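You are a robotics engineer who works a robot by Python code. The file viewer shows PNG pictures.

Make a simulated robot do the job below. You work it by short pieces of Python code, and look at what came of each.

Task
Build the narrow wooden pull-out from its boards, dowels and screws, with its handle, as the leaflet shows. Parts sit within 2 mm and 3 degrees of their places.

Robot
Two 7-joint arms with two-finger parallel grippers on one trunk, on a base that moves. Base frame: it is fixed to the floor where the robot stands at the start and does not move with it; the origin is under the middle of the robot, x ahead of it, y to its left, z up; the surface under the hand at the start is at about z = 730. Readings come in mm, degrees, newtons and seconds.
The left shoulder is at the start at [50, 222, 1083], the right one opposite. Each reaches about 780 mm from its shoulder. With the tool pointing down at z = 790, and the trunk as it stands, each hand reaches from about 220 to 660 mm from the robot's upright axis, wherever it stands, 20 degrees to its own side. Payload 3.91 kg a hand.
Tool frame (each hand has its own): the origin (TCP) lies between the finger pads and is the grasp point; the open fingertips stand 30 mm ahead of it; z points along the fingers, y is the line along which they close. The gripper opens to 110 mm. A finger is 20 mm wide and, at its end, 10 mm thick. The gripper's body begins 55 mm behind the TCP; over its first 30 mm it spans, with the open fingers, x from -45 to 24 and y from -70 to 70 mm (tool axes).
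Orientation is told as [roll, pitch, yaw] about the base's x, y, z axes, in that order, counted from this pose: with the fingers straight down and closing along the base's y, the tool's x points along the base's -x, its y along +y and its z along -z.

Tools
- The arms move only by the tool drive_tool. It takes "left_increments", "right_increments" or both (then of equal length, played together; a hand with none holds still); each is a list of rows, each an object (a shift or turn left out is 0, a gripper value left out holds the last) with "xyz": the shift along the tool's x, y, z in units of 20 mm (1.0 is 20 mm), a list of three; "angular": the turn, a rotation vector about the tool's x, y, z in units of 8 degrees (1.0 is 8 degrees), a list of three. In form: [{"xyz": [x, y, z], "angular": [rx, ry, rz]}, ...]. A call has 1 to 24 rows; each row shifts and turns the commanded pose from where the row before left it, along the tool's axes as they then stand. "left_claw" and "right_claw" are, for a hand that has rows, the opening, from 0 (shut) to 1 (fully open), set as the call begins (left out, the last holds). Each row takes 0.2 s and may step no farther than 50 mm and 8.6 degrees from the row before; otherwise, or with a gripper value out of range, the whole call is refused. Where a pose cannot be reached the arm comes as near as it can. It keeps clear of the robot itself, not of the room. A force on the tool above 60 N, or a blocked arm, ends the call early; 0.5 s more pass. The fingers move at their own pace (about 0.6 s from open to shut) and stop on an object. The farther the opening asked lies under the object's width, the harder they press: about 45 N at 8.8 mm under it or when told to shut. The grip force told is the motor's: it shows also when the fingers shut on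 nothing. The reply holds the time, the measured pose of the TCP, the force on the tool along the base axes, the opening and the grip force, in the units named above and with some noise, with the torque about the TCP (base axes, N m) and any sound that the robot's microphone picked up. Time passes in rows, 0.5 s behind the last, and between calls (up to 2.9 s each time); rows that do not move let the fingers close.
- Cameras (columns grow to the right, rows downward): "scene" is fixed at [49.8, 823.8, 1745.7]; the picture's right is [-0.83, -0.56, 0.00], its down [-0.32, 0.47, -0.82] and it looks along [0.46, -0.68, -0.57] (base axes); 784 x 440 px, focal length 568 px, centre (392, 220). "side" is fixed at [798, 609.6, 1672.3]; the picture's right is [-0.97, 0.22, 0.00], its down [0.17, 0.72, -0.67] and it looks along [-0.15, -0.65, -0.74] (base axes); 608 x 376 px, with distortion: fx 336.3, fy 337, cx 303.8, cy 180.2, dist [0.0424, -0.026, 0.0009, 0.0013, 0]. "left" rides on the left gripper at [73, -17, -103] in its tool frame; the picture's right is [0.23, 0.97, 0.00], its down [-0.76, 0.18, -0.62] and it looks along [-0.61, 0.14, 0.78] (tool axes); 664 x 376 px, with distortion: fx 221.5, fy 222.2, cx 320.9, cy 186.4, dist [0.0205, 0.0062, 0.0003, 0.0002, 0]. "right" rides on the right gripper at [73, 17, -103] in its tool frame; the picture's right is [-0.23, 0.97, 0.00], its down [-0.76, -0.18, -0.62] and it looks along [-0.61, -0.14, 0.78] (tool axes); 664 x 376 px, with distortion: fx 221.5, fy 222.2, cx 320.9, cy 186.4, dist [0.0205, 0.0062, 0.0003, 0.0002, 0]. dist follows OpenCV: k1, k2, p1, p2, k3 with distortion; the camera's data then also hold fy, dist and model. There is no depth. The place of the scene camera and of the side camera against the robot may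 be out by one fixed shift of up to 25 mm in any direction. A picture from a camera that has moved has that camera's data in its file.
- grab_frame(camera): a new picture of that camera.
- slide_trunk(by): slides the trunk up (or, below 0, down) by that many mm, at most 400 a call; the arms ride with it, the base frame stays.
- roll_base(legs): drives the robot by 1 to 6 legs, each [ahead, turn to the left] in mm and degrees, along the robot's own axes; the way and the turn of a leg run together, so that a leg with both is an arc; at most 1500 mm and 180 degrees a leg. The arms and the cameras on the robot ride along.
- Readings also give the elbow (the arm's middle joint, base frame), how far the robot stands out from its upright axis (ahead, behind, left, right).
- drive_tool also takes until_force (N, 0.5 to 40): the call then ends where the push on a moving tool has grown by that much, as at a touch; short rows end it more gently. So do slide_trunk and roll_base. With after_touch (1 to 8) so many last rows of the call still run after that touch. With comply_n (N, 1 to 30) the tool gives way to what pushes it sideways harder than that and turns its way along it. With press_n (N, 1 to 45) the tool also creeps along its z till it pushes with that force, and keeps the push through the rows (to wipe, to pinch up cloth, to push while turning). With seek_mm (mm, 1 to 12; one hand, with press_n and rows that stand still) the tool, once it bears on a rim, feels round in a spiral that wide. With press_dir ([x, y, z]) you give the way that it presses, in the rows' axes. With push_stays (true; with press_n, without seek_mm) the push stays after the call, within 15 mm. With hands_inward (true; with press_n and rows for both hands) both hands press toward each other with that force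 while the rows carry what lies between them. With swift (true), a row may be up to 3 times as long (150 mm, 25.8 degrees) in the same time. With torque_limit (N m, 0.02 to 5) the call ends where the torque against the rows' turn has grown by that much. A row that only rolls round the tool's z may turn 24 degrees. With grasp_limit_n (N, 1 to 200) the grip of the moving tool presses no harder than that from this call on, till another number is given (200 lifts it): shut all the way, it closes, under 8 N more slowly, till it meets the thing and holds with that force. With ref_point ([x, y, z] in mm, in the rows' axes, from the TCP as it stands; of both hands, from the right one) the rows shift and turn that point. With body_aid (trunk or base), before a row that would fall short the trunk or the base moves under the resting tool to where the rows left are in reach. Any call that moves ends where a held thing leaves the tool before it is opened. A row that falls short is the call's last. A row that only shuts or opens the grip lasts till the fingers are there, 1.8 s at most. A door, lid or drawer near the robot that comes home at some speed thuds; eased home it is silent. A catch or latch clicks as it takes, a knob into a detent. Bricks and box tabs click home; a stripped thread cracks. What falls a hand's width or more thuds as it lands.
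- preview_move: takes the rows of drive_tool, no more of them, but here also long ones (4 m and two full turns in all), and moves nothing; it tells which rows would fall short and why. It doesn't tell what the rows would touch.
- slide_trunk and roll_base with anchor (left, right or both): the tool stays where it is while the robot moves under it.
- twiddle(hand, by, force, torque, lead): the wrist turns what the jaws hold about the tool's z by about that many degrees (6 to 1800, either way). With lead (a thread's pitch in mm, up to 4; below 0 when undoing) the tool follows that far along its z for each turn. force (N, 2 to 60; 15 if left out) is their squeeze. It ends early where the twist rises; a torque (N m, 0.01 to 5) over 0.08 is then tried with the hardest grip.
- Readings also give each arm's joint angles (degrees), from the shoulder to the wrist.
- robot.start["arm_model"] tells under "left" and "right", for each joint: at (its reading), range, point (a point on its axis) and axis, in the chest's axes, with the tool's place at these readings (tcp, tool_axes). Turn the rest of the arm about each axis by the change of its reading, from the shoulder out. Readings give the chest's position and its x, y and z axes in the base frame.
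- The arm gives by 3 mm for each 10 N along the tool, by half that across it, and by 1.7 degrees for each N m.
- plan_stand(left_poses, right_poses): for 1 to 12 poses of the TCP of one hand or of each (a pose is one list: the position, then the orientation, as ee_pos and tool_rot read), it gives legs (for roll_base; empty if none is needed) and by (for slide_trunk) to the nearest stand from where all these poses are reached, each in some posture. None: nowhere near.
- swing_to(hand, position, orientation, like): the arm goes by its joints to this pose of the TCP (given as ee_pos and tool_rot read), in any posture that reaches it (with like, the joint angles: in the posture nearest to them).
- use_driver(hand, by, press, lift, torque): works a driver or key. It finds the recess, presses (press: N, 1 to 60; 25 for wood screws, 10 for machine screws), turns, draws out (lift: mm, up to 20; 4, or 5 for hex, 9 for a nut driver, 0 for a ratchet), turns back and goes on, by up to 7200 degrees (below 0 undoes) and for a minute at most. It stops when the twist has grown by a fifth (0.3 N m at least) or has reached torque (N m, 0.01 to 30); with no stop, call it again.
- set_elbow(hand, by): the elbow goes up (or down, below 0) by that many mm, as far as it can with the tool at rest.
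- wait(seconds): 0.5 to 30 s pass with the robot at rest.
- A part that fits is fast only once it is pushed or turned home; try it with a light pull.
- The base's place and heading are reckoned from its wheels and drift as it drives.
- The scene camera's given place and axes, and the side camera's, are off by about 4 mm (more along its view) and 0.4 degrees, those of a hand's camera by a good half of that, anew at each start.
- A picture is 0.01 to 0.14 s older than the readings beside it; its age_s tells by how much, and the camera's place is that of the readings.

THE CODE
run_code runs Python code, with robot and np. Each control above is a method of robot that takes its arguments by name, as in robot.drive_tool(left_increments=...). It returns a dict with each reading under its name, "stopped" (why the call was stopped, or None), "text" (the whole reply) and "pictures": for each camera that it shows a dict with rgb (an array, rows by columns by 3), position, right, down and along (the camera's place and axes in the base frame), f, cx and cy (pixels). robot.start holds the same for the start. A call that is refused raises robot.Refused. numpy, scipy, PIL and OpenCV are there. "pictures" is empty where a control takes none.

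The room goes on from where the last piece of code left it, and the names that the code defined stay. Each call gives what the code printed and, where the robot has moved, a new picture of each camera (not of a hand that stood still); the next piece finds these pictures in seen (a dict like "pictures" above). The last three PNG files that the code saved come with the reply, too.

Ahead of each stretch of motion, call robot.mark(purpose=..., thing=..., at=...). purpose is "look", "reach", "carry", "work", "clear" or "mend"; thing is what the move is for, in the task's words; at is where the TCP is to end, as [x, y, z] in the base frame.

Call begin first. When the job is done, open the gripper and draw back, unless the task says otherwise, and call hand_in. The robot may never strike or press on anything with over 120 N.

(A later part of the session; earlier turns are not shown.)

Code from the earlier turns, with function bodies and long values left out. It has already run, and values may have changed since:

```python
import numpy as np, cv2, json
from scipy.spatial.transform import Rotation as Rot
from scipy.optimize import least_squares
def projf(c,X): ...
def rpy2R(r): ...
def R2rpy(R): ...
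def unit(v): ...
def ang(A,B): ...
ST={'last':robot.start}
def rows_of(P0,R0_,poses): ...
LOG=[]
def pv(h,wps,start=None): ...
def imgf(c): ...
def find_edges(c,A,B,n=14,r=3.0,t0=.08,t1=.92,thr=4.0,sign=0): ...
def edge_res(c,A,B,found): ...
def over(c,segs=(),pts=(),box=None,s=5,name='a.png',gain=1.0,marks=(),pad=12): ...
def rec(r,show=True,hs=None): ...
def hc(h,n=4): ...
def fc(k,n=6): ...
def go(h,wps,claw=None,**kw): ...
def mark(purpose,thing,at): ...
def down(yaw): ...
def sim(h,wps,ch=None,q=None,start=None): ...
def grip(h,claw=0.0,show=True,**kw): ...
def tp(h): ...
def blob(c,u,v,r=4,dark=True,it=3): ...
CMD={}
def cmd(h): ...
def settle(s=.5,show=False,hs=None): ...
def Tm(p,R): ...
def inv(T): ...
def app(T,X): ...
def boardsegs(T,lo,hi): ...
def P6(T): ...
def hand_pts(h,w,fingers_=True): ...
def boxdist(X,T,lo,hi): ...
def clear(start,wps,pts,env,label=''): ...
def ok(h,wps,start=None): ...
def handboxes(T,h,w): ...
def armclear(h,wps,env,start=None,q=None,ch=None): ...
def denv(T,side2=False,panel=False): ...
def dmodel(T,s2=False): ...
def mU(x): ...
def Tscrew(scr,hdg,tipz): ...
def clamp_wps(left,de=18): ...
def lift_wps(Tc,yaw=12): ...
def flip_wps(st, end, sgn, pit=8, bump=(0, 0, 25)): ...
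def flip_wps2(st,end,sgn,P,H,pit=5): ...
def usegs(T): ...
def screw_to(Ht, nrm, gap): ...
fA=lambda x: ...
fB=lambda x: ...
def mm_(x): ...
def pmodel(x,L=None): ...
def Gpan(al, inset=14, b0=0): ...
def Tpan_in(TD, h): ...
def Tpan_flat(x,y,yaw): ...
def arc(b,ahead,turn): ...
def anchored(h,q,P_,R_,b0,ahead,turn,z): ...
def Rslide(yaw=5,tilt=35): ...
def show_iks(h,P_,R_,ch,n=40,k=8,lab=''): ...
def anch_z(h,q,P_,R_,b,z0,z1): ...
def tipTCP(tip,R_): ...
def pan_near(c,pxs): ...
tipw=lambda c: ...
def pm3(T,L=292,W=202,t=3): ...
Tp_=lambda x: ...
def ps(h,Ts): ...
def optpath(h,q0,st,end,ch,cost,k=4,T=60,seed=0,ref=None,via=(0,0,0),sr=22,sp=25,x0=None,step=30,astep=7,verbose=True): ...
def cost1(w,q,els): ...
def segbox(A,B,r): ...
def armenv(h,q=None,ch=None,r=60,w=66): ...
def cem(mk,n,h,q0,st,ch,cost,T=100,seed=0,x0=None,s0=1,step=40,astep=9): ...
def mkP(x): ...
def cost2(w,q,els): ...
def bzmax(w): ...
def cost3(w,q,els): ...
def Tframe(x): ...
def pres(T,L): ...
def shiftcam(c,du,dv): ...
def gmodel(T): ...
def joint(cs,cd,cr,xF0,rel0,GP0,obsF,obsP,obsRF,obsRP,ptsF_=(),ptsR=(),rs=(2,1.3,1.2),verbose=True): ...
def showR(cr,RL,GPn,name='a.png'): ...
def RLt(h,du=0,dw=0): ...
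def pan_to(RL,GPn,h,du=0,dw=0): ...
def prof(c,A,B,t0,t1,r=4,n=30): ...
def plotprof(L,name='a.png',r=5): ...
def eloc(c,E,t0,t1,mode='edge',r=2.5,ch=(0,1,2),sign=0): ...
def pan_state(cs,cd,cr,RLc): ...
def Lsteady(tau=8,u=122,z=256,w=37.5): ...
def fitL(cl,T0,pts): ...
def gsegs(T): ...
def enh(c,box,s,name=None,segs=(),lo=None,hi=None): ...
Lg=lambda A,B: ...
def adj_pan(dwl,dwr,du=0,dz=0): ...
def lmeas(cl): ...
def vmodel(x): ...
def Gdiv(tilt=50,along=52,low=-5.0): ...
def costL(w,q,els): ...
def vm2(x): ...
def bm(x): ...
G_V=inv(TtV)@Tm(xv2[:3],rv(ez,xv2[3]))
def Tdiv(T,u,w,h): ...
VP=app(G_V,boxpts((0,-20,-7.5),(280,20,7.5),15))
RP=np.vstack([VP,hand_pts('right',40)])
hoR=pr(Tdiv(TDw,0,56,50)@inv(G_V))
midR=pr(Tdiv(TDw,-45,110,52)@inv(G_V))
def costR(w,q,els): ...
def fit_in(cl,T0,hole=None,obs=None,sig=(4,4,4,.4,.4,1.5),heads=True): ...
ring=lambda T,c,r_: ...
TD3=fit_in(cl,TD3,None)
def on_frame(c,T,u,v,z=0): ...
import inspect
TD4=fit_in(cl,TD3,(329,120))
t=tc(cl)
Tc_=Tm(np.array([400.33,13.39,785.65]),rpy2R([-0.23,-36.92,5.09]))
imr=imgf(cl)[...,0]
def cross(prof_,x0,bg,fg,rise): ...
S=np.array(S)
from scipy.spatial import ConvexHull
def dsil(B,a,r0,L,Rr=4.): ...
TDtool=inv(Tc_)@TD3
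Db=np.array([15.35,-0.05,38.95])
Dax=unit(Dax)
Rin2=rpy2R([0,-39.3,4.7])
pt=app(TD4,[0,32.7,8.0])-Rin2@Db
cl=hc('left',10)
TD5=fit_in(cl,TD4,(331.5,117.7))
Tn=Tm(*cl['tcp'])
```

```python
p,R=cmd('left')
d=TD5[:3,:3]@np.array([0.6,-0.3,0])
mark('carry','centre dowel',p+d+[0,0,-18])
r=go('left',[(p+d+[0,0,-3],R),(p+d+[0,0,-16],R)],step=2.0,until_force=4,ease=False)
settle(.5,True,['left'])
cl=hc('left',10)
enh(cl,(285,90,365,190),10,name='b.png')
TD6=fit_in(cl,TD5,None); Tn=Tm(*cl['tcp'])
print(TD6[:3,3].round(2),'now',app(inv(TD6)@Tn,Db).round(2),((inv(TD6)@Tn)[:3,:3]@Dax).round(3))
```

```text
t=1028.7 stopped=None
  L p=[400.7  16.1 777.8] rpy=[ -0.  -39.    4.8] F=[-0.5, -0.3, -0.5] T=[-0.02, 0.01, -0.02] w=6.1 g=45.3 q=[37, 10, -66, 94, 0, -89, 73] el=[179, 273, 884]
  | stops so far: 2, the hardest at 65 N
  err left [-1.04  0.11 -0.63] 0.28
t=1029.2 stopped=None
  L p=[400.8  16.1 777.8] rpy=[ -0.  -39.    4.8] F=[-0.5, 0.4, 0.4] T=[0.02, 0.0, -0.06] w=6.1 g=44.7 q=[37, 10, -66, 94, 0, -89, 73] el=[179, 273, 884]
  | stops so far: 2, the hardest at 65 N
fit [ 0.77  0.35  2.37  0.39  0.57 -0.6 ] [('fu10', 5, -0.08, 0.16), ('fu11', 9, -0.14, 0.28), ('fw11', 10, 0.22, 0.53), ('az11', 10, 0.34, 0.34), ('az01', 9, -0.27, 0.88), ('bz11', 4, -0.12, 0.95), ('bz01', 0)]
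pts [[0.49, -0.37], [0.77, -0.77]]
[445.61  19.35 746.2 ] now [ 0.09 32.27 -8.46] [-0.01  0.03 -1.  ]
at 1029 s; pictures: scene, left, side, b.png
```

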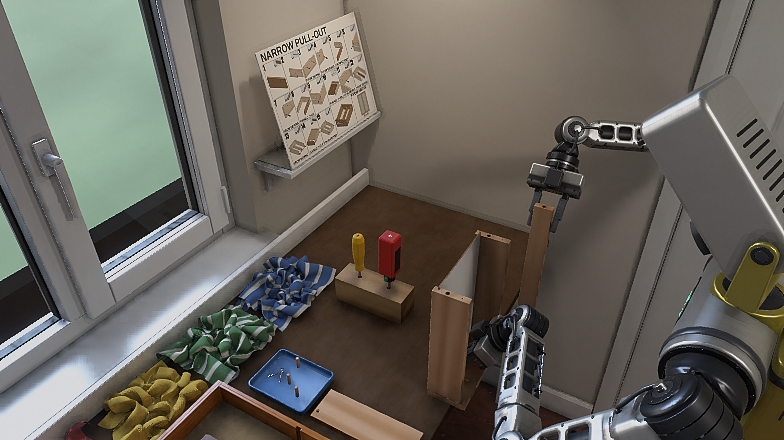

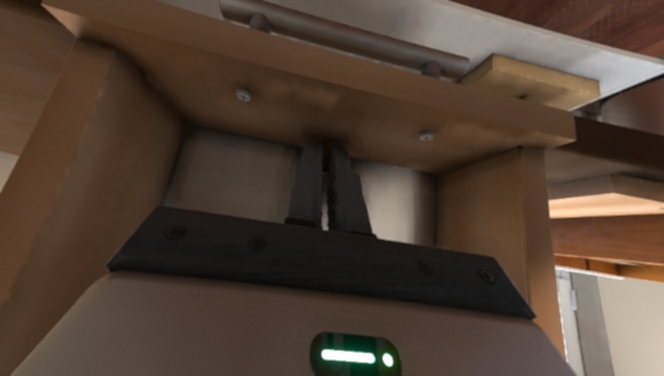

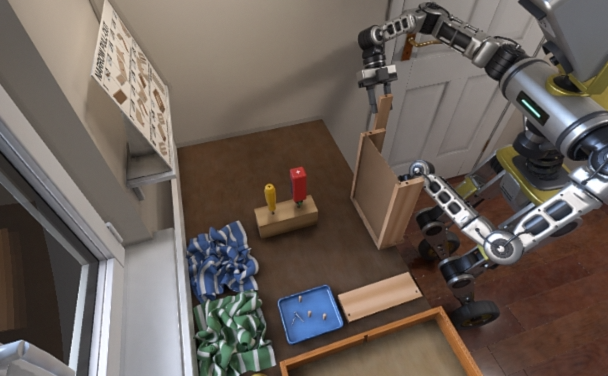

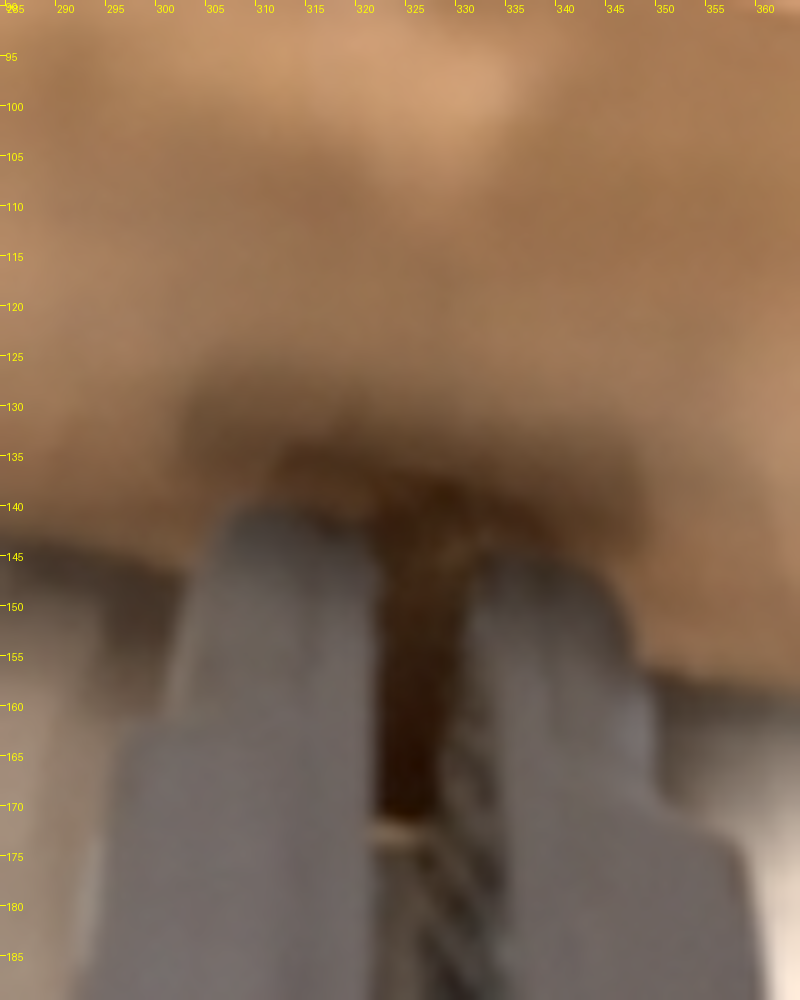

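```python
for i,e in enumerate(LOG):
    for h in('left','right'):
        if 5<e[h+'_grip_width']<8 and e[h+'_grasp_force']>20 and h+'_true' in e and e[h+'_true'][0][2]<815 and e[h+'_true'][0][0]<560 and e['t']<1030:
            print(i,e['t'],h,e[h+'_true'][0].round(1),e[h+'_ft_force'],e['stopped'])
```

```text
57 90.0 left [374.7  50.5 807.9] [0.2, 0.8, 0.1] None
59 91.1 left [371.6  48.5 796.9] [-0.1, -0.3, 0.7] None
64 94.9 left [372.7  47.3 778.3] [0.4, 0.2, 0.5] None
71 105.7 left [385.1 149.3 806.4] [-0.4, -0.2, -0.6] None
73 108.1 left [385.3 148.7 806.4] [-0.3, 1.1, 0.1] None
74 108.6 left [385.3 148.9 806.7] [-0.1, 0.4, 0.0] None
75 109.5 left [364.3 144.8 794.9] [0.0, 0.0, 0.0] None
128 261.6 left [407.3 111.8 793.3] [-0.1, 0.4, 0.2] None
129 279.0 left [407.4 111.2 782.7] [-5.6, -3.8, 7.4] None
130 283.6 left [406.4 111.4 775.2] [-6.4, 2.9, 33.1] None
131 286.9 left [406.4 111.4 775.1] [-6.5, 3.0, 32.5] None
132 288.4 left [408.8 111.7 776.1] [-5.5, -3.4, 4.1] None
133 292.2 left [409.2 112.  777.1] [-3.1, -4.6, -3.5] None
221 675.3 left [424.1 -94.5 787.9] [-0.5, 2.0, 4.3] None
222 676.9 left [422.  -94.3 775.3] [1.9, 6.4, 27.5] None
223 678.0 left [422.3 -93.9 777.8] [-0.2, 0.1, -2.7] None
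331 1018.7 left [398.8  15.1 806.9] [-0.4, -0.3, -0.7] None
332 1021.0 left [397.1  14.4 788.7] [0.1, 0.0, 1.1] stopped in row 9 (left hand): the force on the tool changed by as much as was asked; the commanded pose now lies on the row's line, as far along as the tool got
333 1022.6 left [400.3  13.4 785.6] [2.4, 4.9, 29.0] None
334 1022.6 left [400.3  13.4 785.6] [2.4, 4.9, 29.0] None
335 1023.5 left [398.3  14.7 788.6] [0.3, 0.0, 0.3] None
336 1024.0 left [398.4  14.7 788.9] [0.2, 0.2, 0.2] None
337 1024.7 left [397.   15.3 795.5] [-0.3, -0.3, -0.2] None
338 1025.2 left [397.1  15.2 795.6] [0.5, -0.5, -0.8] None
339 1026.1 left [400.3  14.2 792. ] [0.4, 0.9, 0.0] None
340 1026.6 left [400.4  14.3 791.9] [-0.2, 0.5, -0.5] None
341 1028.7 left [400.7  16.1 777.8] [-0.5, -0.3, -0.5] None
342 1029.2 left [400.8  16.1 777.8] [-0.5, 0.4, 0.4] None
at 1029 s; pictures: none, as the robot has not moved
```

```python
p,R=cmd('left')
mark('work','centre dowel',p+[0,0,-2])
pd=[float(v) for v in R.T@np.array([0,0,-1.])]
r=robot.drive_tool(left_increments=[{'xyz':[0,0,0]}]*7,press_n=28,press_dir=pd); rec(r,True,['left']); CMD.pop('left',None)
cl=hc('left',10)
enh(cl,(285,90,365,190),10,name='b.png')
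TD7=fit_in(cl,TD6,None); Tn=Tm(*cl['tcp'])
print(TD7[:3,3].round(2),'now',app(inv(TD7)@Tn,Db).round(2),((inv(TD7)@Tn)[:3,:3]@Dax).round(3),'corner',app(inv(TD7)@Tn,[10,0,30]).round(2))
```

```text
t=1030.8 stopped=None
  L p=[399.8  14.3 775.6] rpy=[ -0.2 -40.4   4.9] F=[-6.8, 5.6, 28.4] T=[0.26, -0.07, 0.04] w=6.1 g=45.1 q=[36, 10, -66, 94, -2, -88, 73] el=[177, 274, 887]
  | stops so far: 2, the hardest at 65 N
fit [-1.52 -1.95 -0.16 -0.52 -0.75  1.36] [('fu10', 10, -0.71, 0.83), ('fu11', 7, 0.29, 0.6), ('fw11', 8, 0.25, 0.32), ('az11', 10, -0.07, 0.68), ('az01', 7, 0.17, 0.18), ('bz11', 4, 0.27, 0.6), ('bz01', 7, -0.09, 0.08)]
pts [[-2.75, -1.37], [-2.14, -1.76]]
[447.67  17.97 746.04] now [ 0.51 34.49 -9.9 ] [-0.03  0.02 -1.  ] corner [ 0.68 36.17  0.39]
at 1031 s; pictures: scene, side, b.png
```

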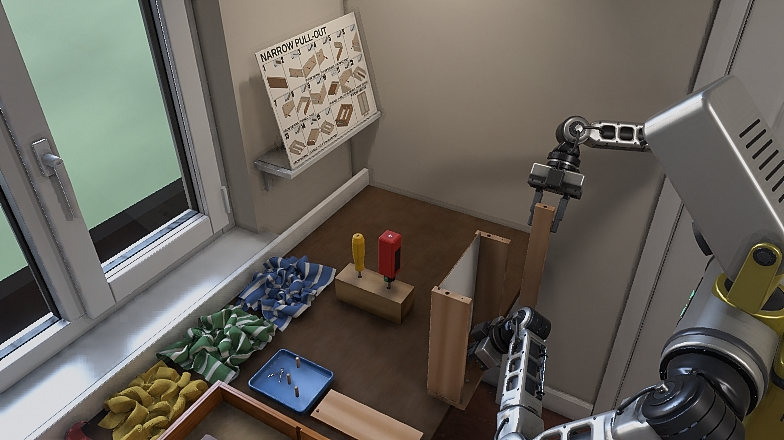

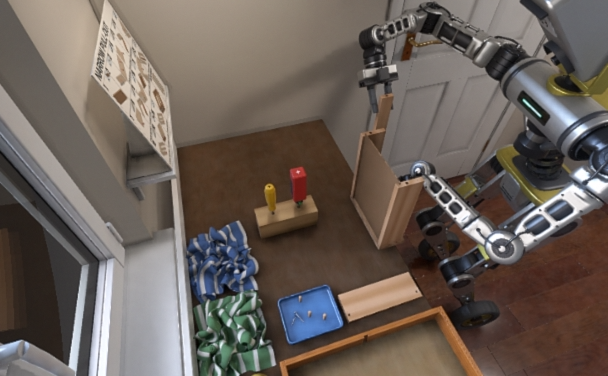

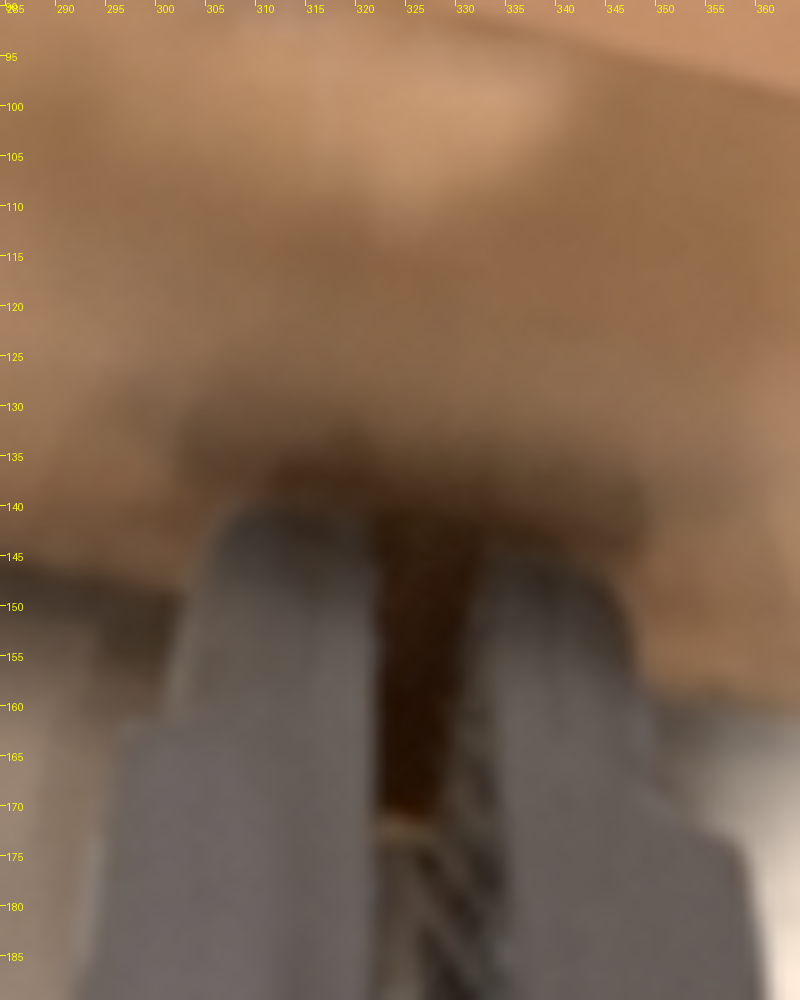

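```python
p,R=cmd('left')
mark('work','centre dowel',p+[0,0,2])
r=go('left',[(p+[0,0,13.],R)],step=7,pad=2,ease=False)
F=r['left_ft_force'][2]; k=13/(28.4-F); rest=float(np.clip((F+3.2)*k,0,5)); print(F,k,rest)
r=go('left',[(p+[0,0,13.+rest],R)],step=3,pad=3,ease=False)
cl=hc('left',10)
enh(cl,(285,90,365,190),10,name='b.png');
```

```text
t=1031.7 stopped=None
  L p=[399.3  15.8 775.6] rpy=[ -0.2 -39.6   5. ] F=[-2.8, -0.7, 3.5] T=[0.04, -0.18, -0.06] w=6.1 g=45.2 q=[36, 10, -66, 94, -1, -89, 73] el=[176, 272, 885]
  | stops so far: 2, the hardest at 65 N
  err left [ 0.56 -1.5  13.03] 0.77
3.5 0.5220883534136547 3.4979919678714864
t=1032.8 stopped=None
  L p=[400.2  14.4 774.8] rpy=[ -0.2 -39.1   4.8] F=[-1.4, -2.3, -5.3] T=[-0.01, -0.07, -0.03] w=6.1 g=45.0 q=[36, 10, -65, 94, 0, -89, 73] el=[176, 272, 885]
  | stops so far: 2, the hardest at 65 N
  err left [-0.41 -0.08 17.33] 1.29
at 1033 s; pictures: scene, side, b.png
```

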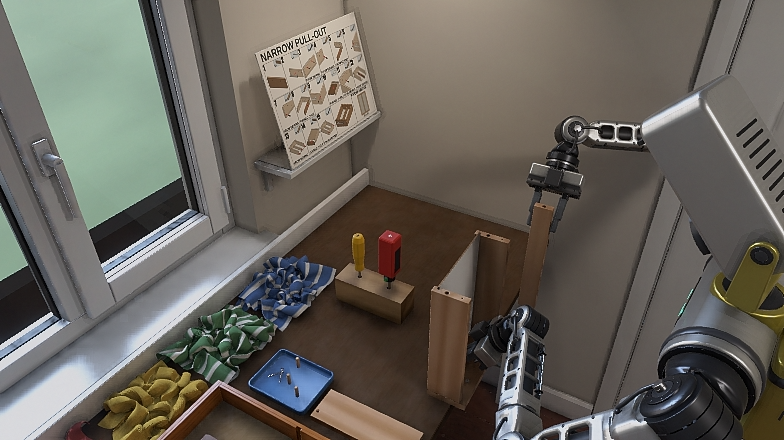

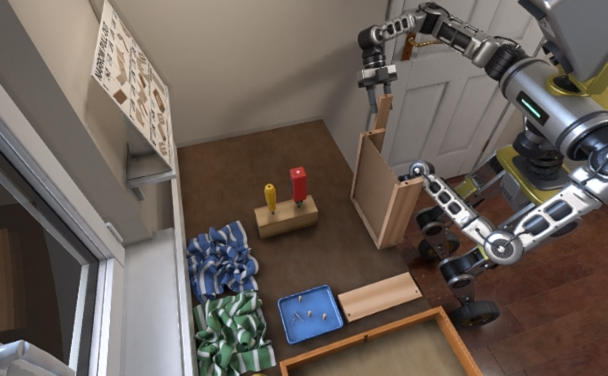

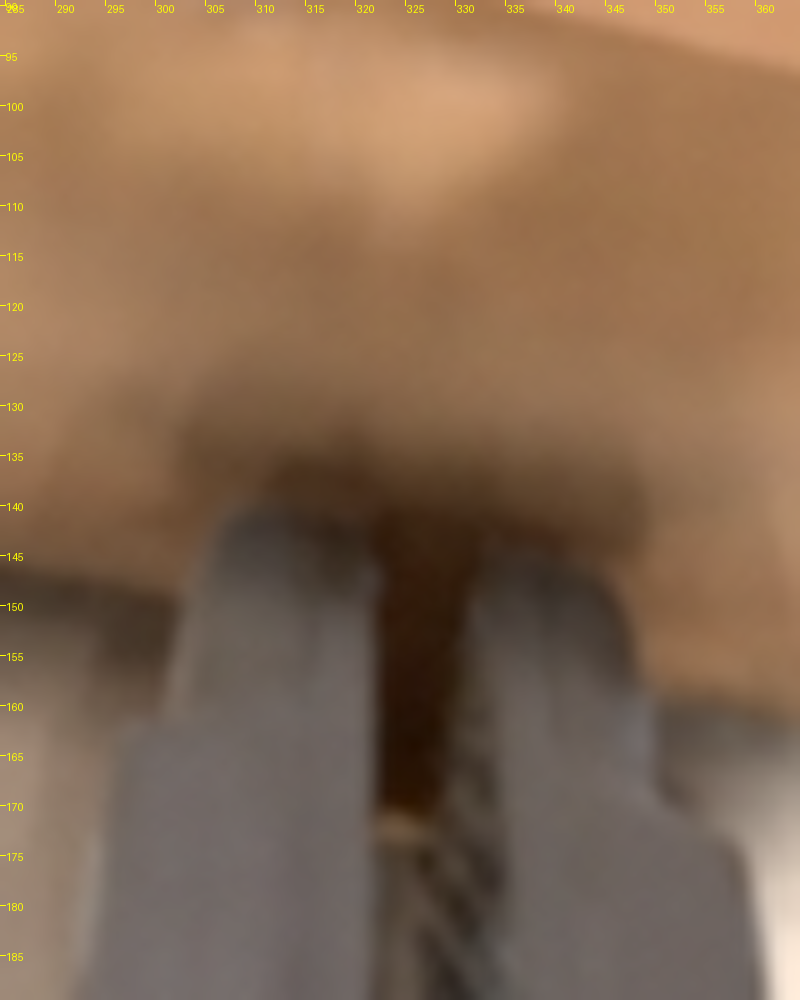

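```python
print(G_V.round(3)); print(hoR if not isinstance(hoR,np.ndarray) else hoR.round(2)); print(type(midR))
print(VP.shape,VP.min(0),VP.max(0),RP.shape,RP.min(0),RP.max(0))
TR=Tm(*tp('right')); print('divider now in drawer frame',(inv(TD5)@TR@G_V).round(3))
TDm=TD5.copy(); TDm[:3,3]=[445.8,18.9,745.0]; TDm[:3,:3]=down(94.6)@np.linalg.inv(down(0)); print(TDm.round(3))
for w_,h_ in((56,50),(34,60),(34,65),(40,60)):
    T=Tdiv(TDm,0,w_,h_)@inv(G_V)
    print(w_,h_,P6(T),app(inv(TDm),T[:3,3]).round(1))
    for op in (39.5,60):
        X=app(T,hand_pts('right',op)); print('   ',op,{n:round(float(boxdist(X,T_,lo,hi).min()),1) for n,(T_,lo,hi) in denv(TDm,True,True).items()},'lowest',app(inv(TDm),X)[:,2].min().round(1))
    print('   ',pv('right',[(T[:3,3],T[:3,:3])]))
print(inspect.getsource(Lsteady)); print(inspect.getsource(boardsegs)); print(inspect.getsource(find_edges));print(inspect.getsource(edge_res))
print(ST['last']['chest position'] if 'chest position' in ST['last'] else list(ST['last'].keys()))
```

```text
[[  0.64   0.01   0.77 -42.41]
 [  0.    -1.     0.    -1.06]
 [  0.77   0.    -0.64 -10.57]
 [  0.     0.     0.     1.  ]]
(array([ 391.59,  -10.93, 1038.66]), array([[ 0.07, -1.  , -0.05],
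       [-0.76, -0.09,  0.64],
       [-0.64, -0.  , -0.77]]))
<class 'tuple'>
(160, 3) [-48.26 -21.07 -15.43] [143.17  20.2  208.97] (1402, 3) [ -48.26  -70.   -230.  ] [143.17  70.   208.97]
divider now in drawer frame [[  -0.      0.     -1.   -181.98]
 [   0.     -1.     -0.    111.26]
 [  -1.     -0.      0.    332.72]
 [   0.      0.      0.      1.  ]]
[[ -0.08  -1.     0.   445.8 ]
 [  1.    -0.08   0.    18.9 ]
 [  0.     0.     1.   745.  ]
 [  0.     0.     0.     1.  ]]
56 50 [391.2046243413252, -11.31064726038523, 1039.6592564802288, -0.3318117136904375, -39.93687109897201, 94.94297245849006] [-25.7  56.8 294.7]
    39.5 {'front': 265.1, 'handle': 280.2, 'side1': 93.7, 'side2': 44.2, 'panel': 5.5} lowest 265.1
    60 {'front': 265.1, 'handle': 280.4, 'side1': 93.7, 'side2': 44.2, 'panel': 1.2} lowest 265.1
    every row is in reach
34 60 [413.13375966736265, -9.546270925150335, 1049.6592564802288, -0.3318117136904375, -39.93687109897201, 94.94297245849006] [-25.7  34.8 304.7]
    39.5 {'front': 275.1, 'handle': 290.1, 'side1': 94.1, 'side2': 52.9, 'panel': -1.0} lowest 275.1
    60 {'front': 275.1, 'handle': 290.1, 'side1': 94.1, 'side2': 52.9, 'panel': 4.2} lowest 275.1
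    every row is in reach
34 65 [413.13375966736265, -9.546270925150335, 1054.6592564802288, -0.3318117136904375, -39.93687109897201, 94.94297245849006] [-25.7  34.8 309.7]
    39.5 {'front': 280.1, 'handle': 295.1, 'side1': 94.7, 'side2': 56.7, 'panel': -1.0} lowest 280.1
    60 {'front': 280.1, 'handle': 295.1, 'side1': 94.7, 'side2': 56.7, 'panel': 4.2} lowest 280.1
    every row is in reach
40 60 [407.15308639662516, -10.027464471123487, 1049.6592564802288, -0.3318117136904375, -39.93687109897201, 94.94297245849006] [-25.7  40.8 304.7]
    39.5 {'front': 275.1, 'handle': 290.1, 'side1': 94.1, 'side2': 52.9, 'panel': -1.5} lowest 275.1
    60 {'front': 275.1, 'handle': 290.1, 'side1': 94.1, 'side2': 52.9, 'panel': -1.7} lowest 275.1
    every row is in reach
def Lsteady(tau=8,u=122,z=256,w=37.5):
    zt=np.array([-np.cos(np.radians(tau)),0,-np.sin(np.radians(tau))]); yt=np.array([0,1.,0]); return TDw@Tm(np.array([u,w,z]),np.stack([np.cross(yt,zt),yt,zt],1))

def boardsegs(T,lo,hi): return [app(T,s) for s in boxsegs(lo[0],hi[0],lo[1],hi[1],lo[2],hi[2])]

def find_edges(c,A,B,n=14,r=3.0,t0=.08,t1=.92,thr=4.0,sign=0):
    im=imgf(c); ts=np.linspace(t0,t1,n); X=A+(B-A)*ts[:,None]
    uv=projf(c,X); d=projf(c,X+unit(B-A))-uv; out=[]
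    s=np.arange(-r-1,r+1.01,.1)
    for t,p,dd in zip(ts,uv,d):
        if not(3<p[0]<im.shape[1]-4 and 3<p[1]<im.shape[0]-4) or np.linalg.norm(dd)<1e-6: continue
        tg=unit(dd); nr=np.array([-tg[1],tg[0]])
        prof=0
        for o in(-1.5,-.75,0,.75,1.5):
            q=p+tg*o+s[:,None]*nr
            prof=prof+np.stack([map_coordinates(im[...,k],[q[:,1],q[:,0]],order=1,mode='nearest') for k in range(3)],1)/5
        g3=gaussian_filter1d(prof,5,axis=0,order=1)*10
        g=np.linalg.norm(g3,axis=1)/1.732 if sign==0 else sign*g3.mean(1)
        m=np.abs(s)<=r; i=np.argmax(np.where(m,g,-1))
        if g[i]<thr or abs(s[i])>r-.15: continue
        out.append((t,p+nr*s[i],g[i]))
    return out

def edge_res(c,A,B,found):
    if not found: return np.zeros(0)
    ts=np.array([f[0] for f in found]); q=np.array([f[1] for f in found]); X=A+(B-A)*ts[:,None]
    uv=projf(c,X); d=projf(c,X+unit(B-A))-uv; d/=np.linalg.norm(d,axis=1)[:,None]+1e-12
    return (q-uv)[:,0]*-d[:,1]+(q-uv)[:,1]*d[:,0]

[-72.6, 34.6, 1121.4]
at 1033 s; pictures: scene, side
```

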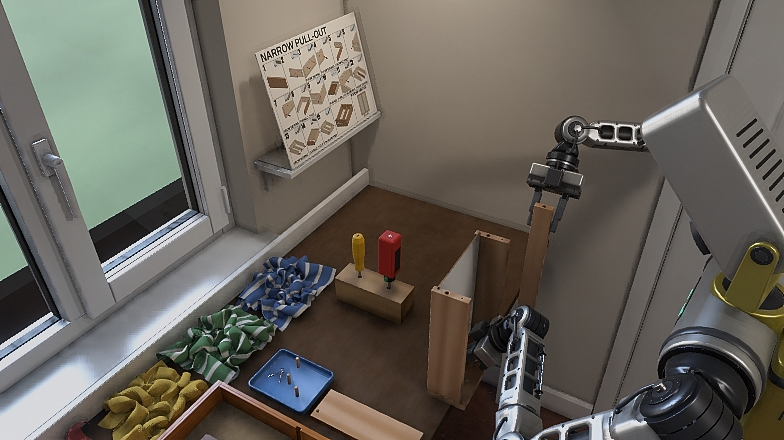

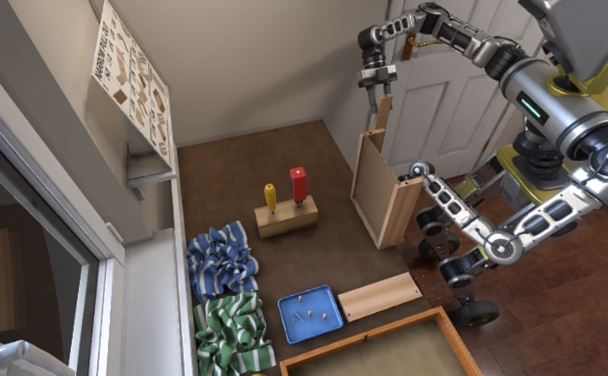

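```python
def Lpose(T,u,w,h,pit): 
    R_=T[:3,:3]@down(-90)@inv(Tm(np.zeros(3),down(0)))[:3,:3]@rpy2R([0,-pit,0]); return app(T,[u,w,h]),R_
print(R2rpy(Lpose(TDm,0,150,110,55)[1]))
CMD.pop('left',None)
WH=66.;HH=50.
Lw=[Lpose(TDm,0,75,58,42),Lpose(TDm,0,158,112,55)]
print(pv('left',Lw))
print(pv('left',Lw+[Lpose(TDm,0,WH+15,HH+58,55),Lpose(TDm,0,47.7,25+58,55),Lpose(TDm,0,47.7,58,55)]))
q=sim('left',Lw); sim('left',Lw+[Lpose(TDm,0,WH+15,HH+58,55),Lpose(TDm,0,47.7,25+58,55),Lpose(TDm,0,47.7,58,55)])
def Rdiv(u,w,h): T=Tdiv(TDm,u,w,h)@inv(G_V); return T[:3,3],T[:3,:3]
Rw=[Rdiv(-140,116,54),Rdiv(-75,114,52),Rdiv(-25,85,50),Rdiv(0,WH,HH)]
print(pv('right',Rw)); sim('right',Rw)
E=denv(TDm,True,True)
clear(tp('right'),Rw,RP,E,'R'); clear(tp('right'),Rw,VP,handboxes(Tm(*Lw[-1]),'left',40),'div vs L')
clear(tp('left'),Lw,hand_pts('left',40),E,'L')
armclear('left',Lw,E); armclear('right',Rw,E)
```

```text
[ -0.  -55.    4.6]
every row is in reach
every row is in reach
  sim left q [  33.    9.  -80.  119.  -23. -112.   78.] err 0.0 minmargin 3 elbow [160. 266. 874.] y 266.0 277.0 zmin 874.0
  sim left q [ 37.  12. -73.  99. -16. -89.  80.] err 0.0 minmargin 3 elbow [177. 283. 889.] y 266.0 283.0 zmin 874.0
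every row is in reach
  sim right q [ 106.   33. -100.   91.  -47.   60.  130.] err 0.0 minmargin 40 elbow [ 202. -353. 1190.] y -446.0 -353.0 zmin 1169.0
  clear R {'front': (50, [364, -39, 1040]), 'side2': (4, [344, -80, 1041]), 'panel': (15, [381, -12, 1040])}
  clear div vs L {'left_fing': (12, [349, -70, 1041]), 'left_body': (42, [339, -91, 1042])}
  clear L {'front': (0, [400, 14, 775]), 'handle': (29, [393, 14, 782]), 'side1': (25, [378, 13, 796]), 'side2': (24, [400, 14, 775]), 'panel': (7, [400, 14, 775])}
  arm axis {'side1': 128, 'side2': 144} [  33.    9.  -80.  119.  -23. -112.   78.] [160. 266. 874.]
  arm axis {} [ 106.   33. -100.   91.  -47.   60.  130.] [ 202. -353. 1190.]
at 1033 s; pictures: scene, side
```

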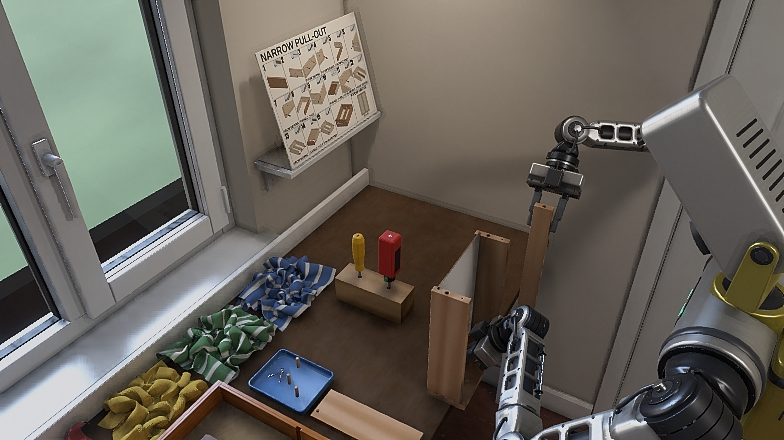

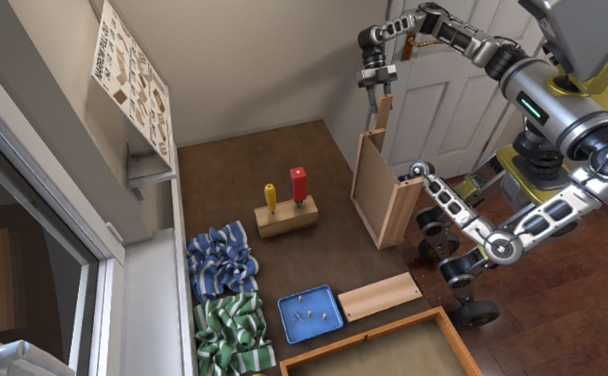

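```python
for w_,h_,pit in((158,112,55),(160,100,50),(160,85,45),(160,90,50),(160,100,60),(160,112,65),(160,70,45)):
    Lw=[Lpose(TDm,0,75,58,42),Lpose(TDm,0,w_,h_,pit)]; print(w_,h_,pit,end=''); sim('left',Lw)
Rw=[Rdiv(-140,122,62),Rdiv(-85,121,64),Rdiv(-40,96,58),Rdiv(0,WH,HH)]
print(pv('right',Rw)); sim('right',Rw)
clear(tp('right'),Rw,RP,E,'R'); clear(tp('right'),Rw,VP,handboxes(Tm(*Lpose(TDm,0,160,100,55)),'left',40),'div vs L')
```

```text
158 112 55  sim left q [  33.    9.  -80.  119.  -23. -112.   78.] err 0.0 minmargin 3 elbow [160. 266. 874.] y 266.0 277.0 zmin 874.0
160 100 50  sim left q [  32.    9.  -78.  118.  -18. -112.   78.] err 0.0 minmargin 3 elbow [156. 267. 872.] y 267.0 276.0 zmin 872.0
160 85 45  sim left q [  31.    9.  -76.  117.  -14. -110.   78.] err 0.0 minmargin 5 elbow [151. 268. 869.] y 268.0 276.0 zmin 869.0
160 90 50  sim left q [  31.    9.  -78.  117.  -19. -110.   79.] err 0.0 minmargin 5 elbow [152. 269. 869.] y 269.0 276.0 zmin 869.0
160 100 60  sim left q [  32.   10.  -84.  117.  -29. -110.   81.] err 0.0 minmargin 5 elbow [153. 271. 871.] y 271.0 278.0 zmin 871.0
160 112 65  sim left q [  33.    9.  -87.  117.  -34. -111.   81.] err 0.0 minmargin 4 elbow [157. 271. 873.] y 271.0 278.0 zmin 873.0
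160 70 45  sim left q [  30.    9.  -76.  115.  -14. -108.   79.] err 0.0 minmargin 7 elbow [146. 272. 866.] y 272.0 276.0 zmin 866.0
every row is in reach
  sim right q [ 106.   33. -100.   91.  -47.   60.  130.] err 0.0 minmargin 40 elbow [ 202. -353. 1190.] y -447.0 -353.0 zmin 1170.0
  clear R {'front': (50, [381, -12, 1040]), 'side2': (11, [342, -83, 1051]), 'panel': (15, [381, -12, 1040])}
  clear div vs L {'left_fing': (9, [350, -64, 1049]), 'left_body': (38, [333, -101, 1054])}
at 1033 s; pictures: scene, side
```

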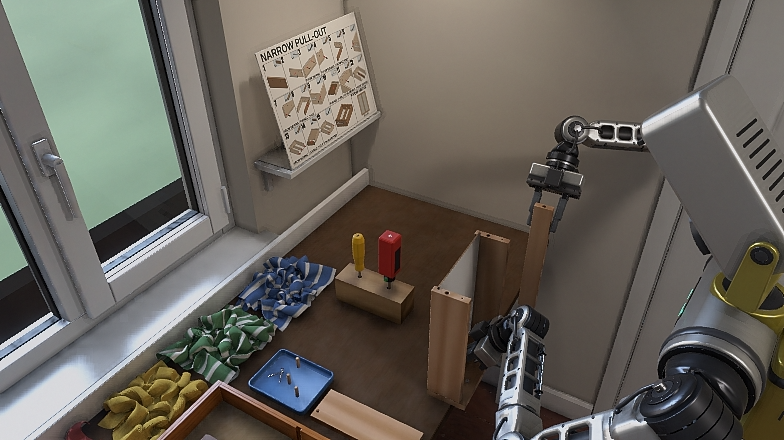

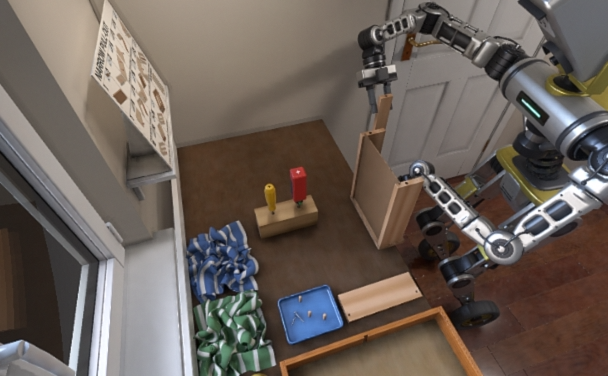

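```python
def spl(start,wps,ts,n):
    # smooth timed poses: waypoints at times ts (0..1], n rows
    from scipy.interpolate import PchipInterpolator as Pc
    W=[start]+list(wps); T_=np.r_[0,ts]; P=np.array([w[0] for w in W],float); R0_=start[1]
    V=np.array([Rot.from_matrix(R0_.T@w[1]).as_rotvec() for w in W])
    s=np.clip(np.arange(1,n+1)/n,0,T_[-1]); pp=Pc(T_,P)(s); vv=Pc(T_,V)(s)
    return [(p_,R0_@Rot.from_rotvec(v).as_matrix()) for p_,v in zip(pp,vv)]
def play(L=None,R=None,lc=None,rc=None,**kw):
    W={h:w for h,w in(('left',L),('right',R)) if w is not None}
    a={h+'_increments':rows_of(*cmd(h),W[h]) for h in W}
    if lc is not None: a['left_claw']=lc
    if rc is not None: a['right_claw']=rc
    r=robot.drive_tool(**a,**kw); rec(r,True,list(W))
    for h in W:
        if r['stopped'] or 'press_n' in kw or 'comply_n' in kw or 'short' in r['text']: CMD.pop(h,None)
        else: CMD[h]=W[h][-1]
        p,Rr=tp(h); print('  err',h,(W[h][-1][0]-p).round(1),round(ang(Rr,W[h][-1][1]),2))
    return r
def rowsize(h,poses):
    rr=rows_of(*cmd(h),poses); return round(max(np.linalg.norm(x['xyz']) for x in rr)*20,1),round(max(np.linalg.norm(x['angular']) for x in rr)*8,1)
def pvp(h,poses): return robot.preview_move(**{h+'_increments':rows_of(*cmd(h),poses)})['text']
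def mutual(Lp,Rp,lw,Rpts):
    return [int(min(boxdist(app(Tm(*b),Rpts),T_,lo,hi).min() for T_,lo,hi in handboxes(Tm(*a),'left',lw).values())) for a,b in zip(Lp,Rp)]
CMD.clear()
n=14
Lw=[Lpose(TDm,0,62,50,41),Lpose(TDm,8,105,72,47),Lpose(TDm,40,162,95,56)]
Lp=spl(cmd('left'),Lw,[.14,.3,.57],n)
Rw=[Rdiv(-172,117,56),Rdiv(-135,126,66),Rdiv(-80,125,68),Rdiv(-30,96,58),Rdiv(-4,70,51),Rdiv(0,WH,HH)]
Rp=spl(cmd('right'),Rw,[.2,.38,.55,.75,.92,1],n)
print(rowsize('left',Lp),rowsize('right',Rp),pvp('left',Lp),pvp('right',Rp))
print(mutual(Lp,Rp,40,RP))
clear(cmd('right'),Rp,RP,E,'R'); clear(cmd('left'),Lp,hand_pts('left',40),E,'L'); sim('left',Lw)
```

```text
(np.float64(23.7), np.float64(3.0)) (np.float64(24.7), np.float64(0.2)) every row is in reach every row is in reach
[103, 99, 95, 87, 75, 63, 51, 52, 47, 32, 27, 34, 42, 46]
  clear R {'front': (50, [381, -12, 1040]), 'side2': (20, [333, -80, 1056]), 'panel': (15, [381, -12, 1040])}
  clear L {'front': (0, [400, 14, 775]), 'handle': (29, [400, 14, 775]), 'side1': (24, [375, 15, 801]), 'side2': (24, [400, 14, 775]), 'panel': (7, [400, 14, 775])}
  sim left q [  30.   17.  -81.  124.  -26. -109.   80.] err 0.0 minmargin 6 elbow [144. 311. 871.] y 275.0 311.0 zmin 871.0
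at 1033 s; pictures: scene, side
```

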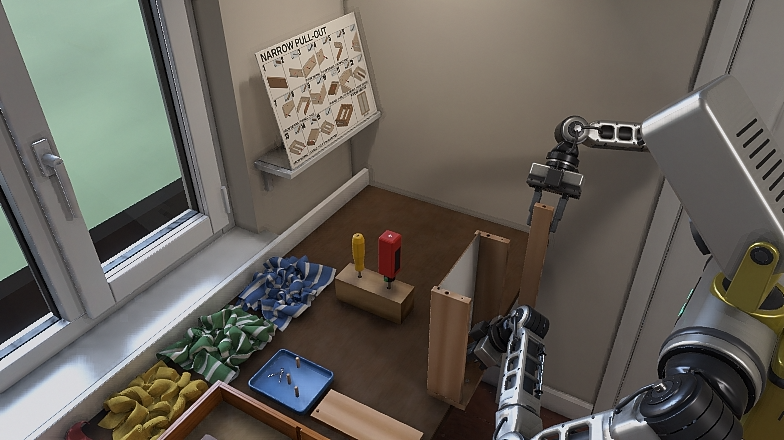

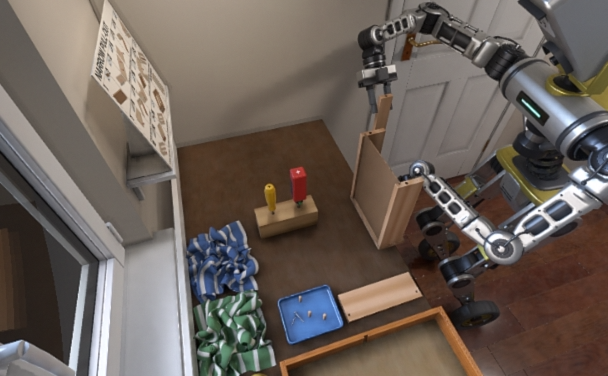

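```python
mark('clear','centre dowel',Lw[-1][0])
grip('left',0.2,grasp_limit_n=200)
CMD.clear()
Lp=spl(cmd('left'),Lw,[.14,.3,.57],n); Rp=spl(cmd('right'),Rw,[.2,.38,.55,.75,.92,1],n)
mark('carry','divider',Rw[-1][0])
if pvp('left',Lp)==pvp('right',Rp)=='every row is in reach':
    r=play(Lp,Rp,lc=0.36)
settle(.5,True)
cl=hc('left',8); cr=hc('right',6); cs=fc('scene'); cd=fc('side')
over(cl,box=(0,0,664,376),s=2,name='a.png'); over(cr,box=(0,0,664,376),s=2,name='b.png');
```

```text
t=1033.8 stopped=None
  L p=[400.5  14.8 775.4] rpy=[ -0.1 -39.3   4.9] F=[1.4, 0.6, -0.7] T=[0.01, 0.02, 0.01] w=22.2 g=0.0 q=[36, 10, -66, 94, -1, -89, 73] el=[176, 272, 885]
  | stops so far: 2, the hardest at 65 N
t=1036.9 stopped=None
  L p=[283.3  45.9 841.5] rpy=[  0.  -55.6   4.4] F=[-0.7, 0.5, -0.5] T=[0.0, -0.04, 0.0] w=39.2 g=0.1 q=[29, 18, -80, 124, -25, -108, 79] el=[142, 310, 872]
  R p=[ 381.9  -11.1 1038.3] rpy=[ -0.1 -39.9  94.6] F=[0.9, 0.7, -1.6] T=[-0.05, 0.01, 0.03] w=39.5 g=45.6 q=[106, 33, -100, 92, -48, 59, 130] el=[204, -354, 1186]
  | stops so far: 2, the hardest at 65 N
  err left [-2.1 -0.2 -1.5] 0.47
  err right [-0.7 -1.   1.3] 0.24
t=1037.4 stopped=None
  L p=[283.3  45.9 841.6] rpy=[  0.  -55.6   4.4] F=[-0.8, 0.5, 0.2] T=[0.01, 0.0, 0.03] w=39.2 g=0.1 q=[29, 18, -80, 124, -25, -108, 79] el=[142, 310, 872]
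  R p=[ 381.5  -11.4 1038.5] rpy=[ -0.2 -39.9  94.7] F=[-1.0, -1.0, -1.1] T=[0.0, 0.0, -0.02] w=39.5 g=45.2 q=[106, 33, -100, 92, -48, 59, 130] el=[203, -356, 1190]
  | stops so far: 2, the hardest at 65 N
at 1037 s; pictures: scene, right, left, side, a.png, b.png
```

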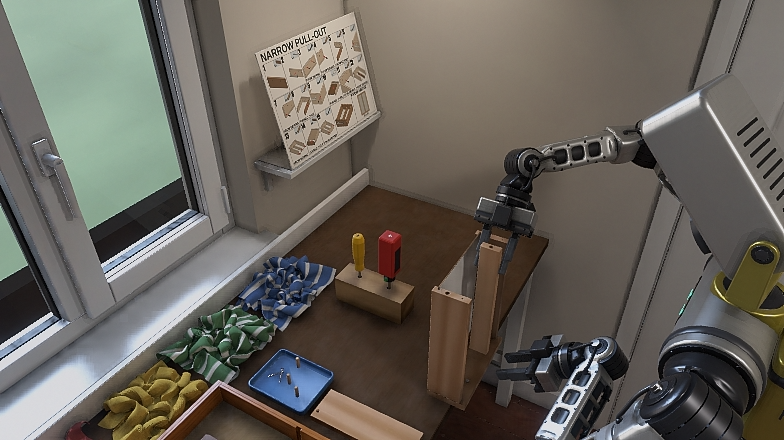

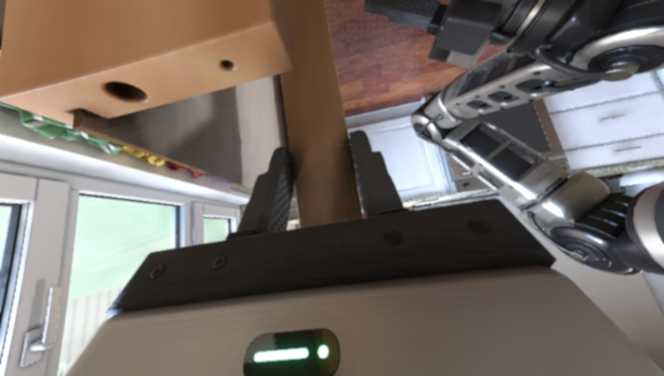

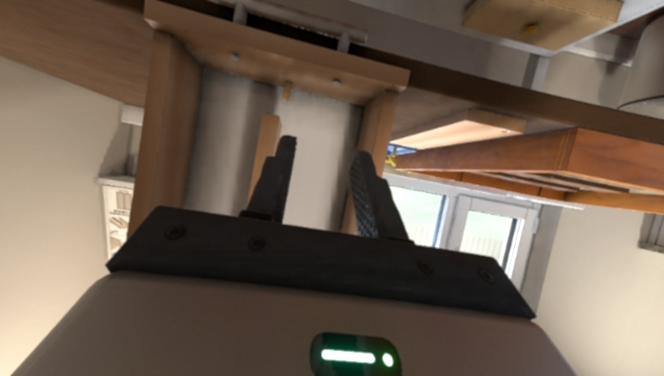

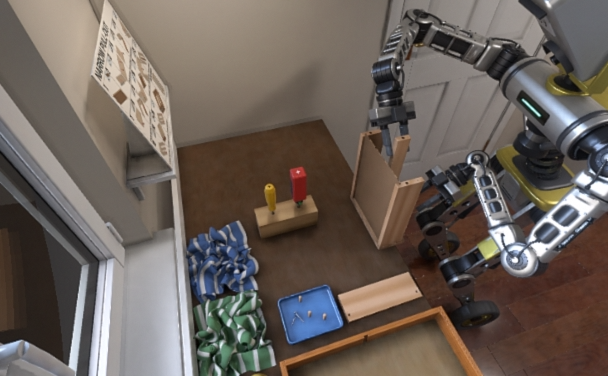

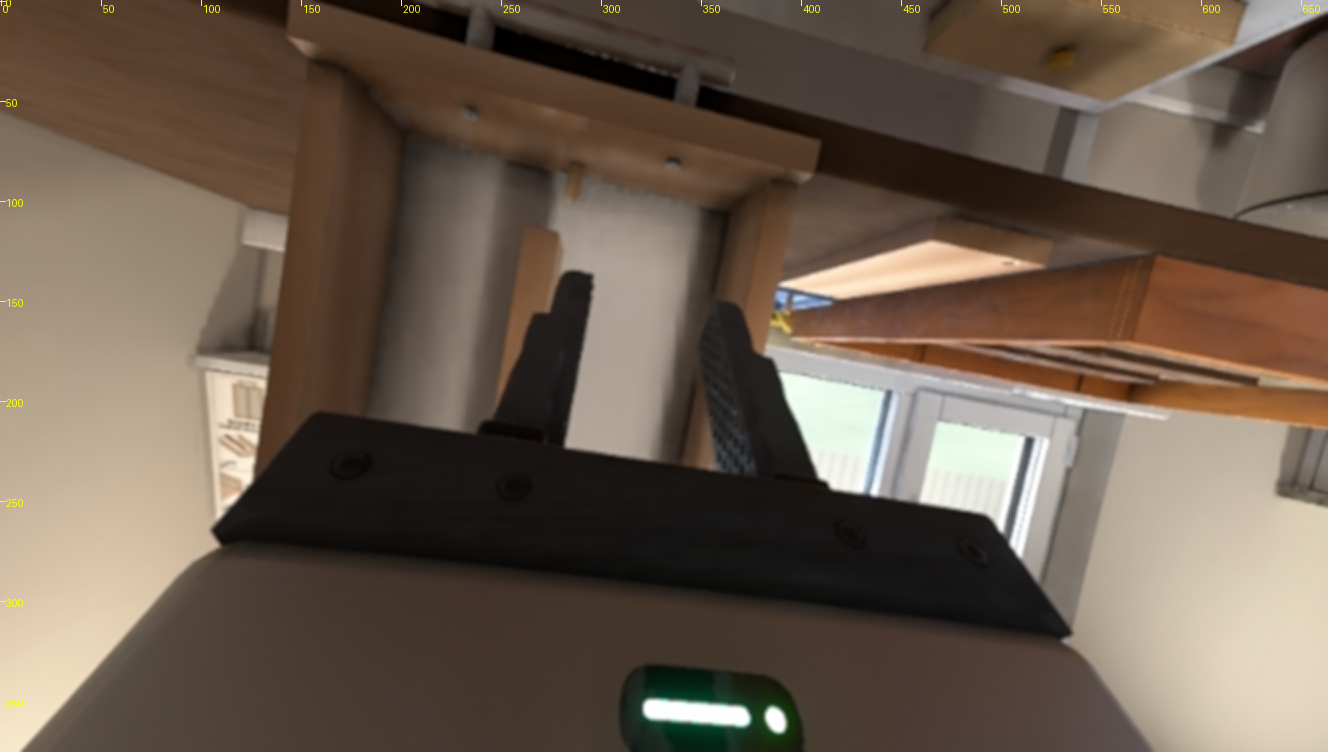

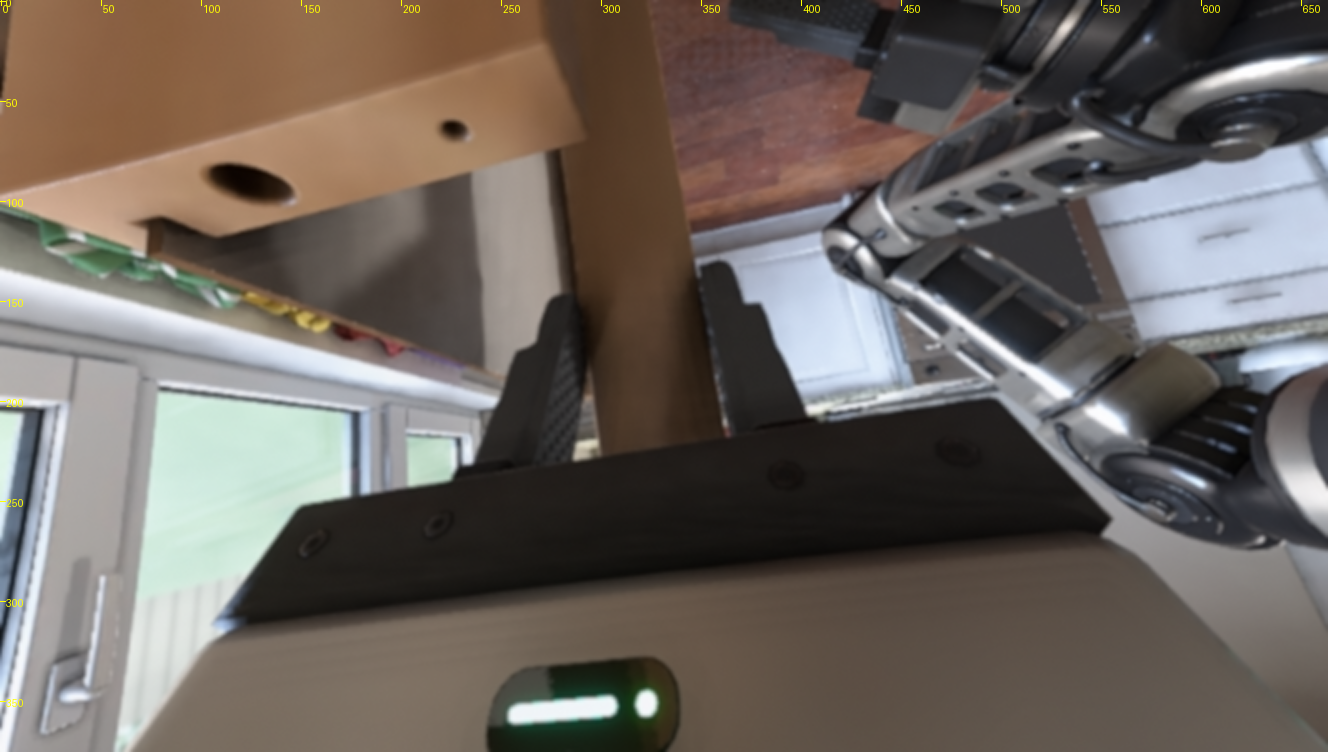

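```python
def boxE(T,lo,hi,n='v',ax_='uwz'):
    E={}
    for ax in range(3):
        o=[a for a in range(3) if a!=ax]
        for i in(0,1):
            for j in(0,1):
                A=np.array(lo,float);A[o[0]]=(lo,hi)[i][o[0]];A[o[1]]=(lo,hi)[j][o[1]];B=A.copy();B[ax]=hi[ax]
                E['%s%s%d%d'%(n,ax_[ax],i,j)]=tuple(app(T,[A,B]))
    return E
vE=lambda T: boxE(T,(-7.5,-20,0),(7.5,20,280))   # divider frame: origin bottom centre, axes like drawer
TR=Tm(*cr['tcp']); Vd=TR@G_V@inv(Tdiv(np.eye(4),0,0,0)); print((inv(TDm)@Vd).round(3))
TD8=fit_in(cl,TDm,None,obs=[('fu10',(.05,.95)),('fu11',(.05,.95)),('fw11',(.87,.98)),('fw01',(.87,.98)),('fz11',(.2,.8)),('fz01',(.2,.8)),('az11',(.03,.25)),('az01',(.02,.22)),('bz11',(.02,.4)),('bz01',(.04,.5))])
print(TD8.round(3))
cl_w=cl; TD8w=TD8
segs=[np.array(v) for k,v in dmodel(TD8).items() if k[0]!='k']+[np.array(v) for v in vE(Vd).values()]+[ring(TD8,[0,32.7,20],2.6),ring(TD8,[0,32.7,0],4)]
over(cl,segs=segs,box=(130,0,420,240),s=4,name='a.png')
enh(cl,(240,70,310,170),10,name='b.png',segs=segs[-14:])
enh(cl,(240,70,310,170),10,name='c.png');
```

```text
[[ 1.    0.   -0.    0.7 ]
 [-0.    1.   -0.   66.02]
 [ 0.    0.    1.   48.8 ]
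 [ 0.    0.    0.    1.  ]]
fit [-0.59 -1.84  1.12  0.02 -0.08  0.47] [('fu10', 9, -0.34, 0.13), ('fu11', 8, 0.05, 0.17), ('fw11', 10, 0.11, 0.12), ('fw01', 10, -0.15, 0.14), ('fz11', 10, -0.03, 0.05), ('fz01', 8, -0.26, 0.13), ('az11', 10, 0.66, 0.71), ('az01', 10, -0.37, 0.67), ('bz11', 8, 0.72, 0.51), ('bz01', 10, -0.24, 0.31)]
pts [[1.12, -2.84], [1.09, -4.4]]
[[ -0.09  -1.     0.   447.69]
 [  1.    -0.09  -0.    18.46]
 [  0.     0.     1.   746.12]
 [  0.     0.     0.     1.  ]]
at 1037 s; pictures: a.png, b.png, c.png
```

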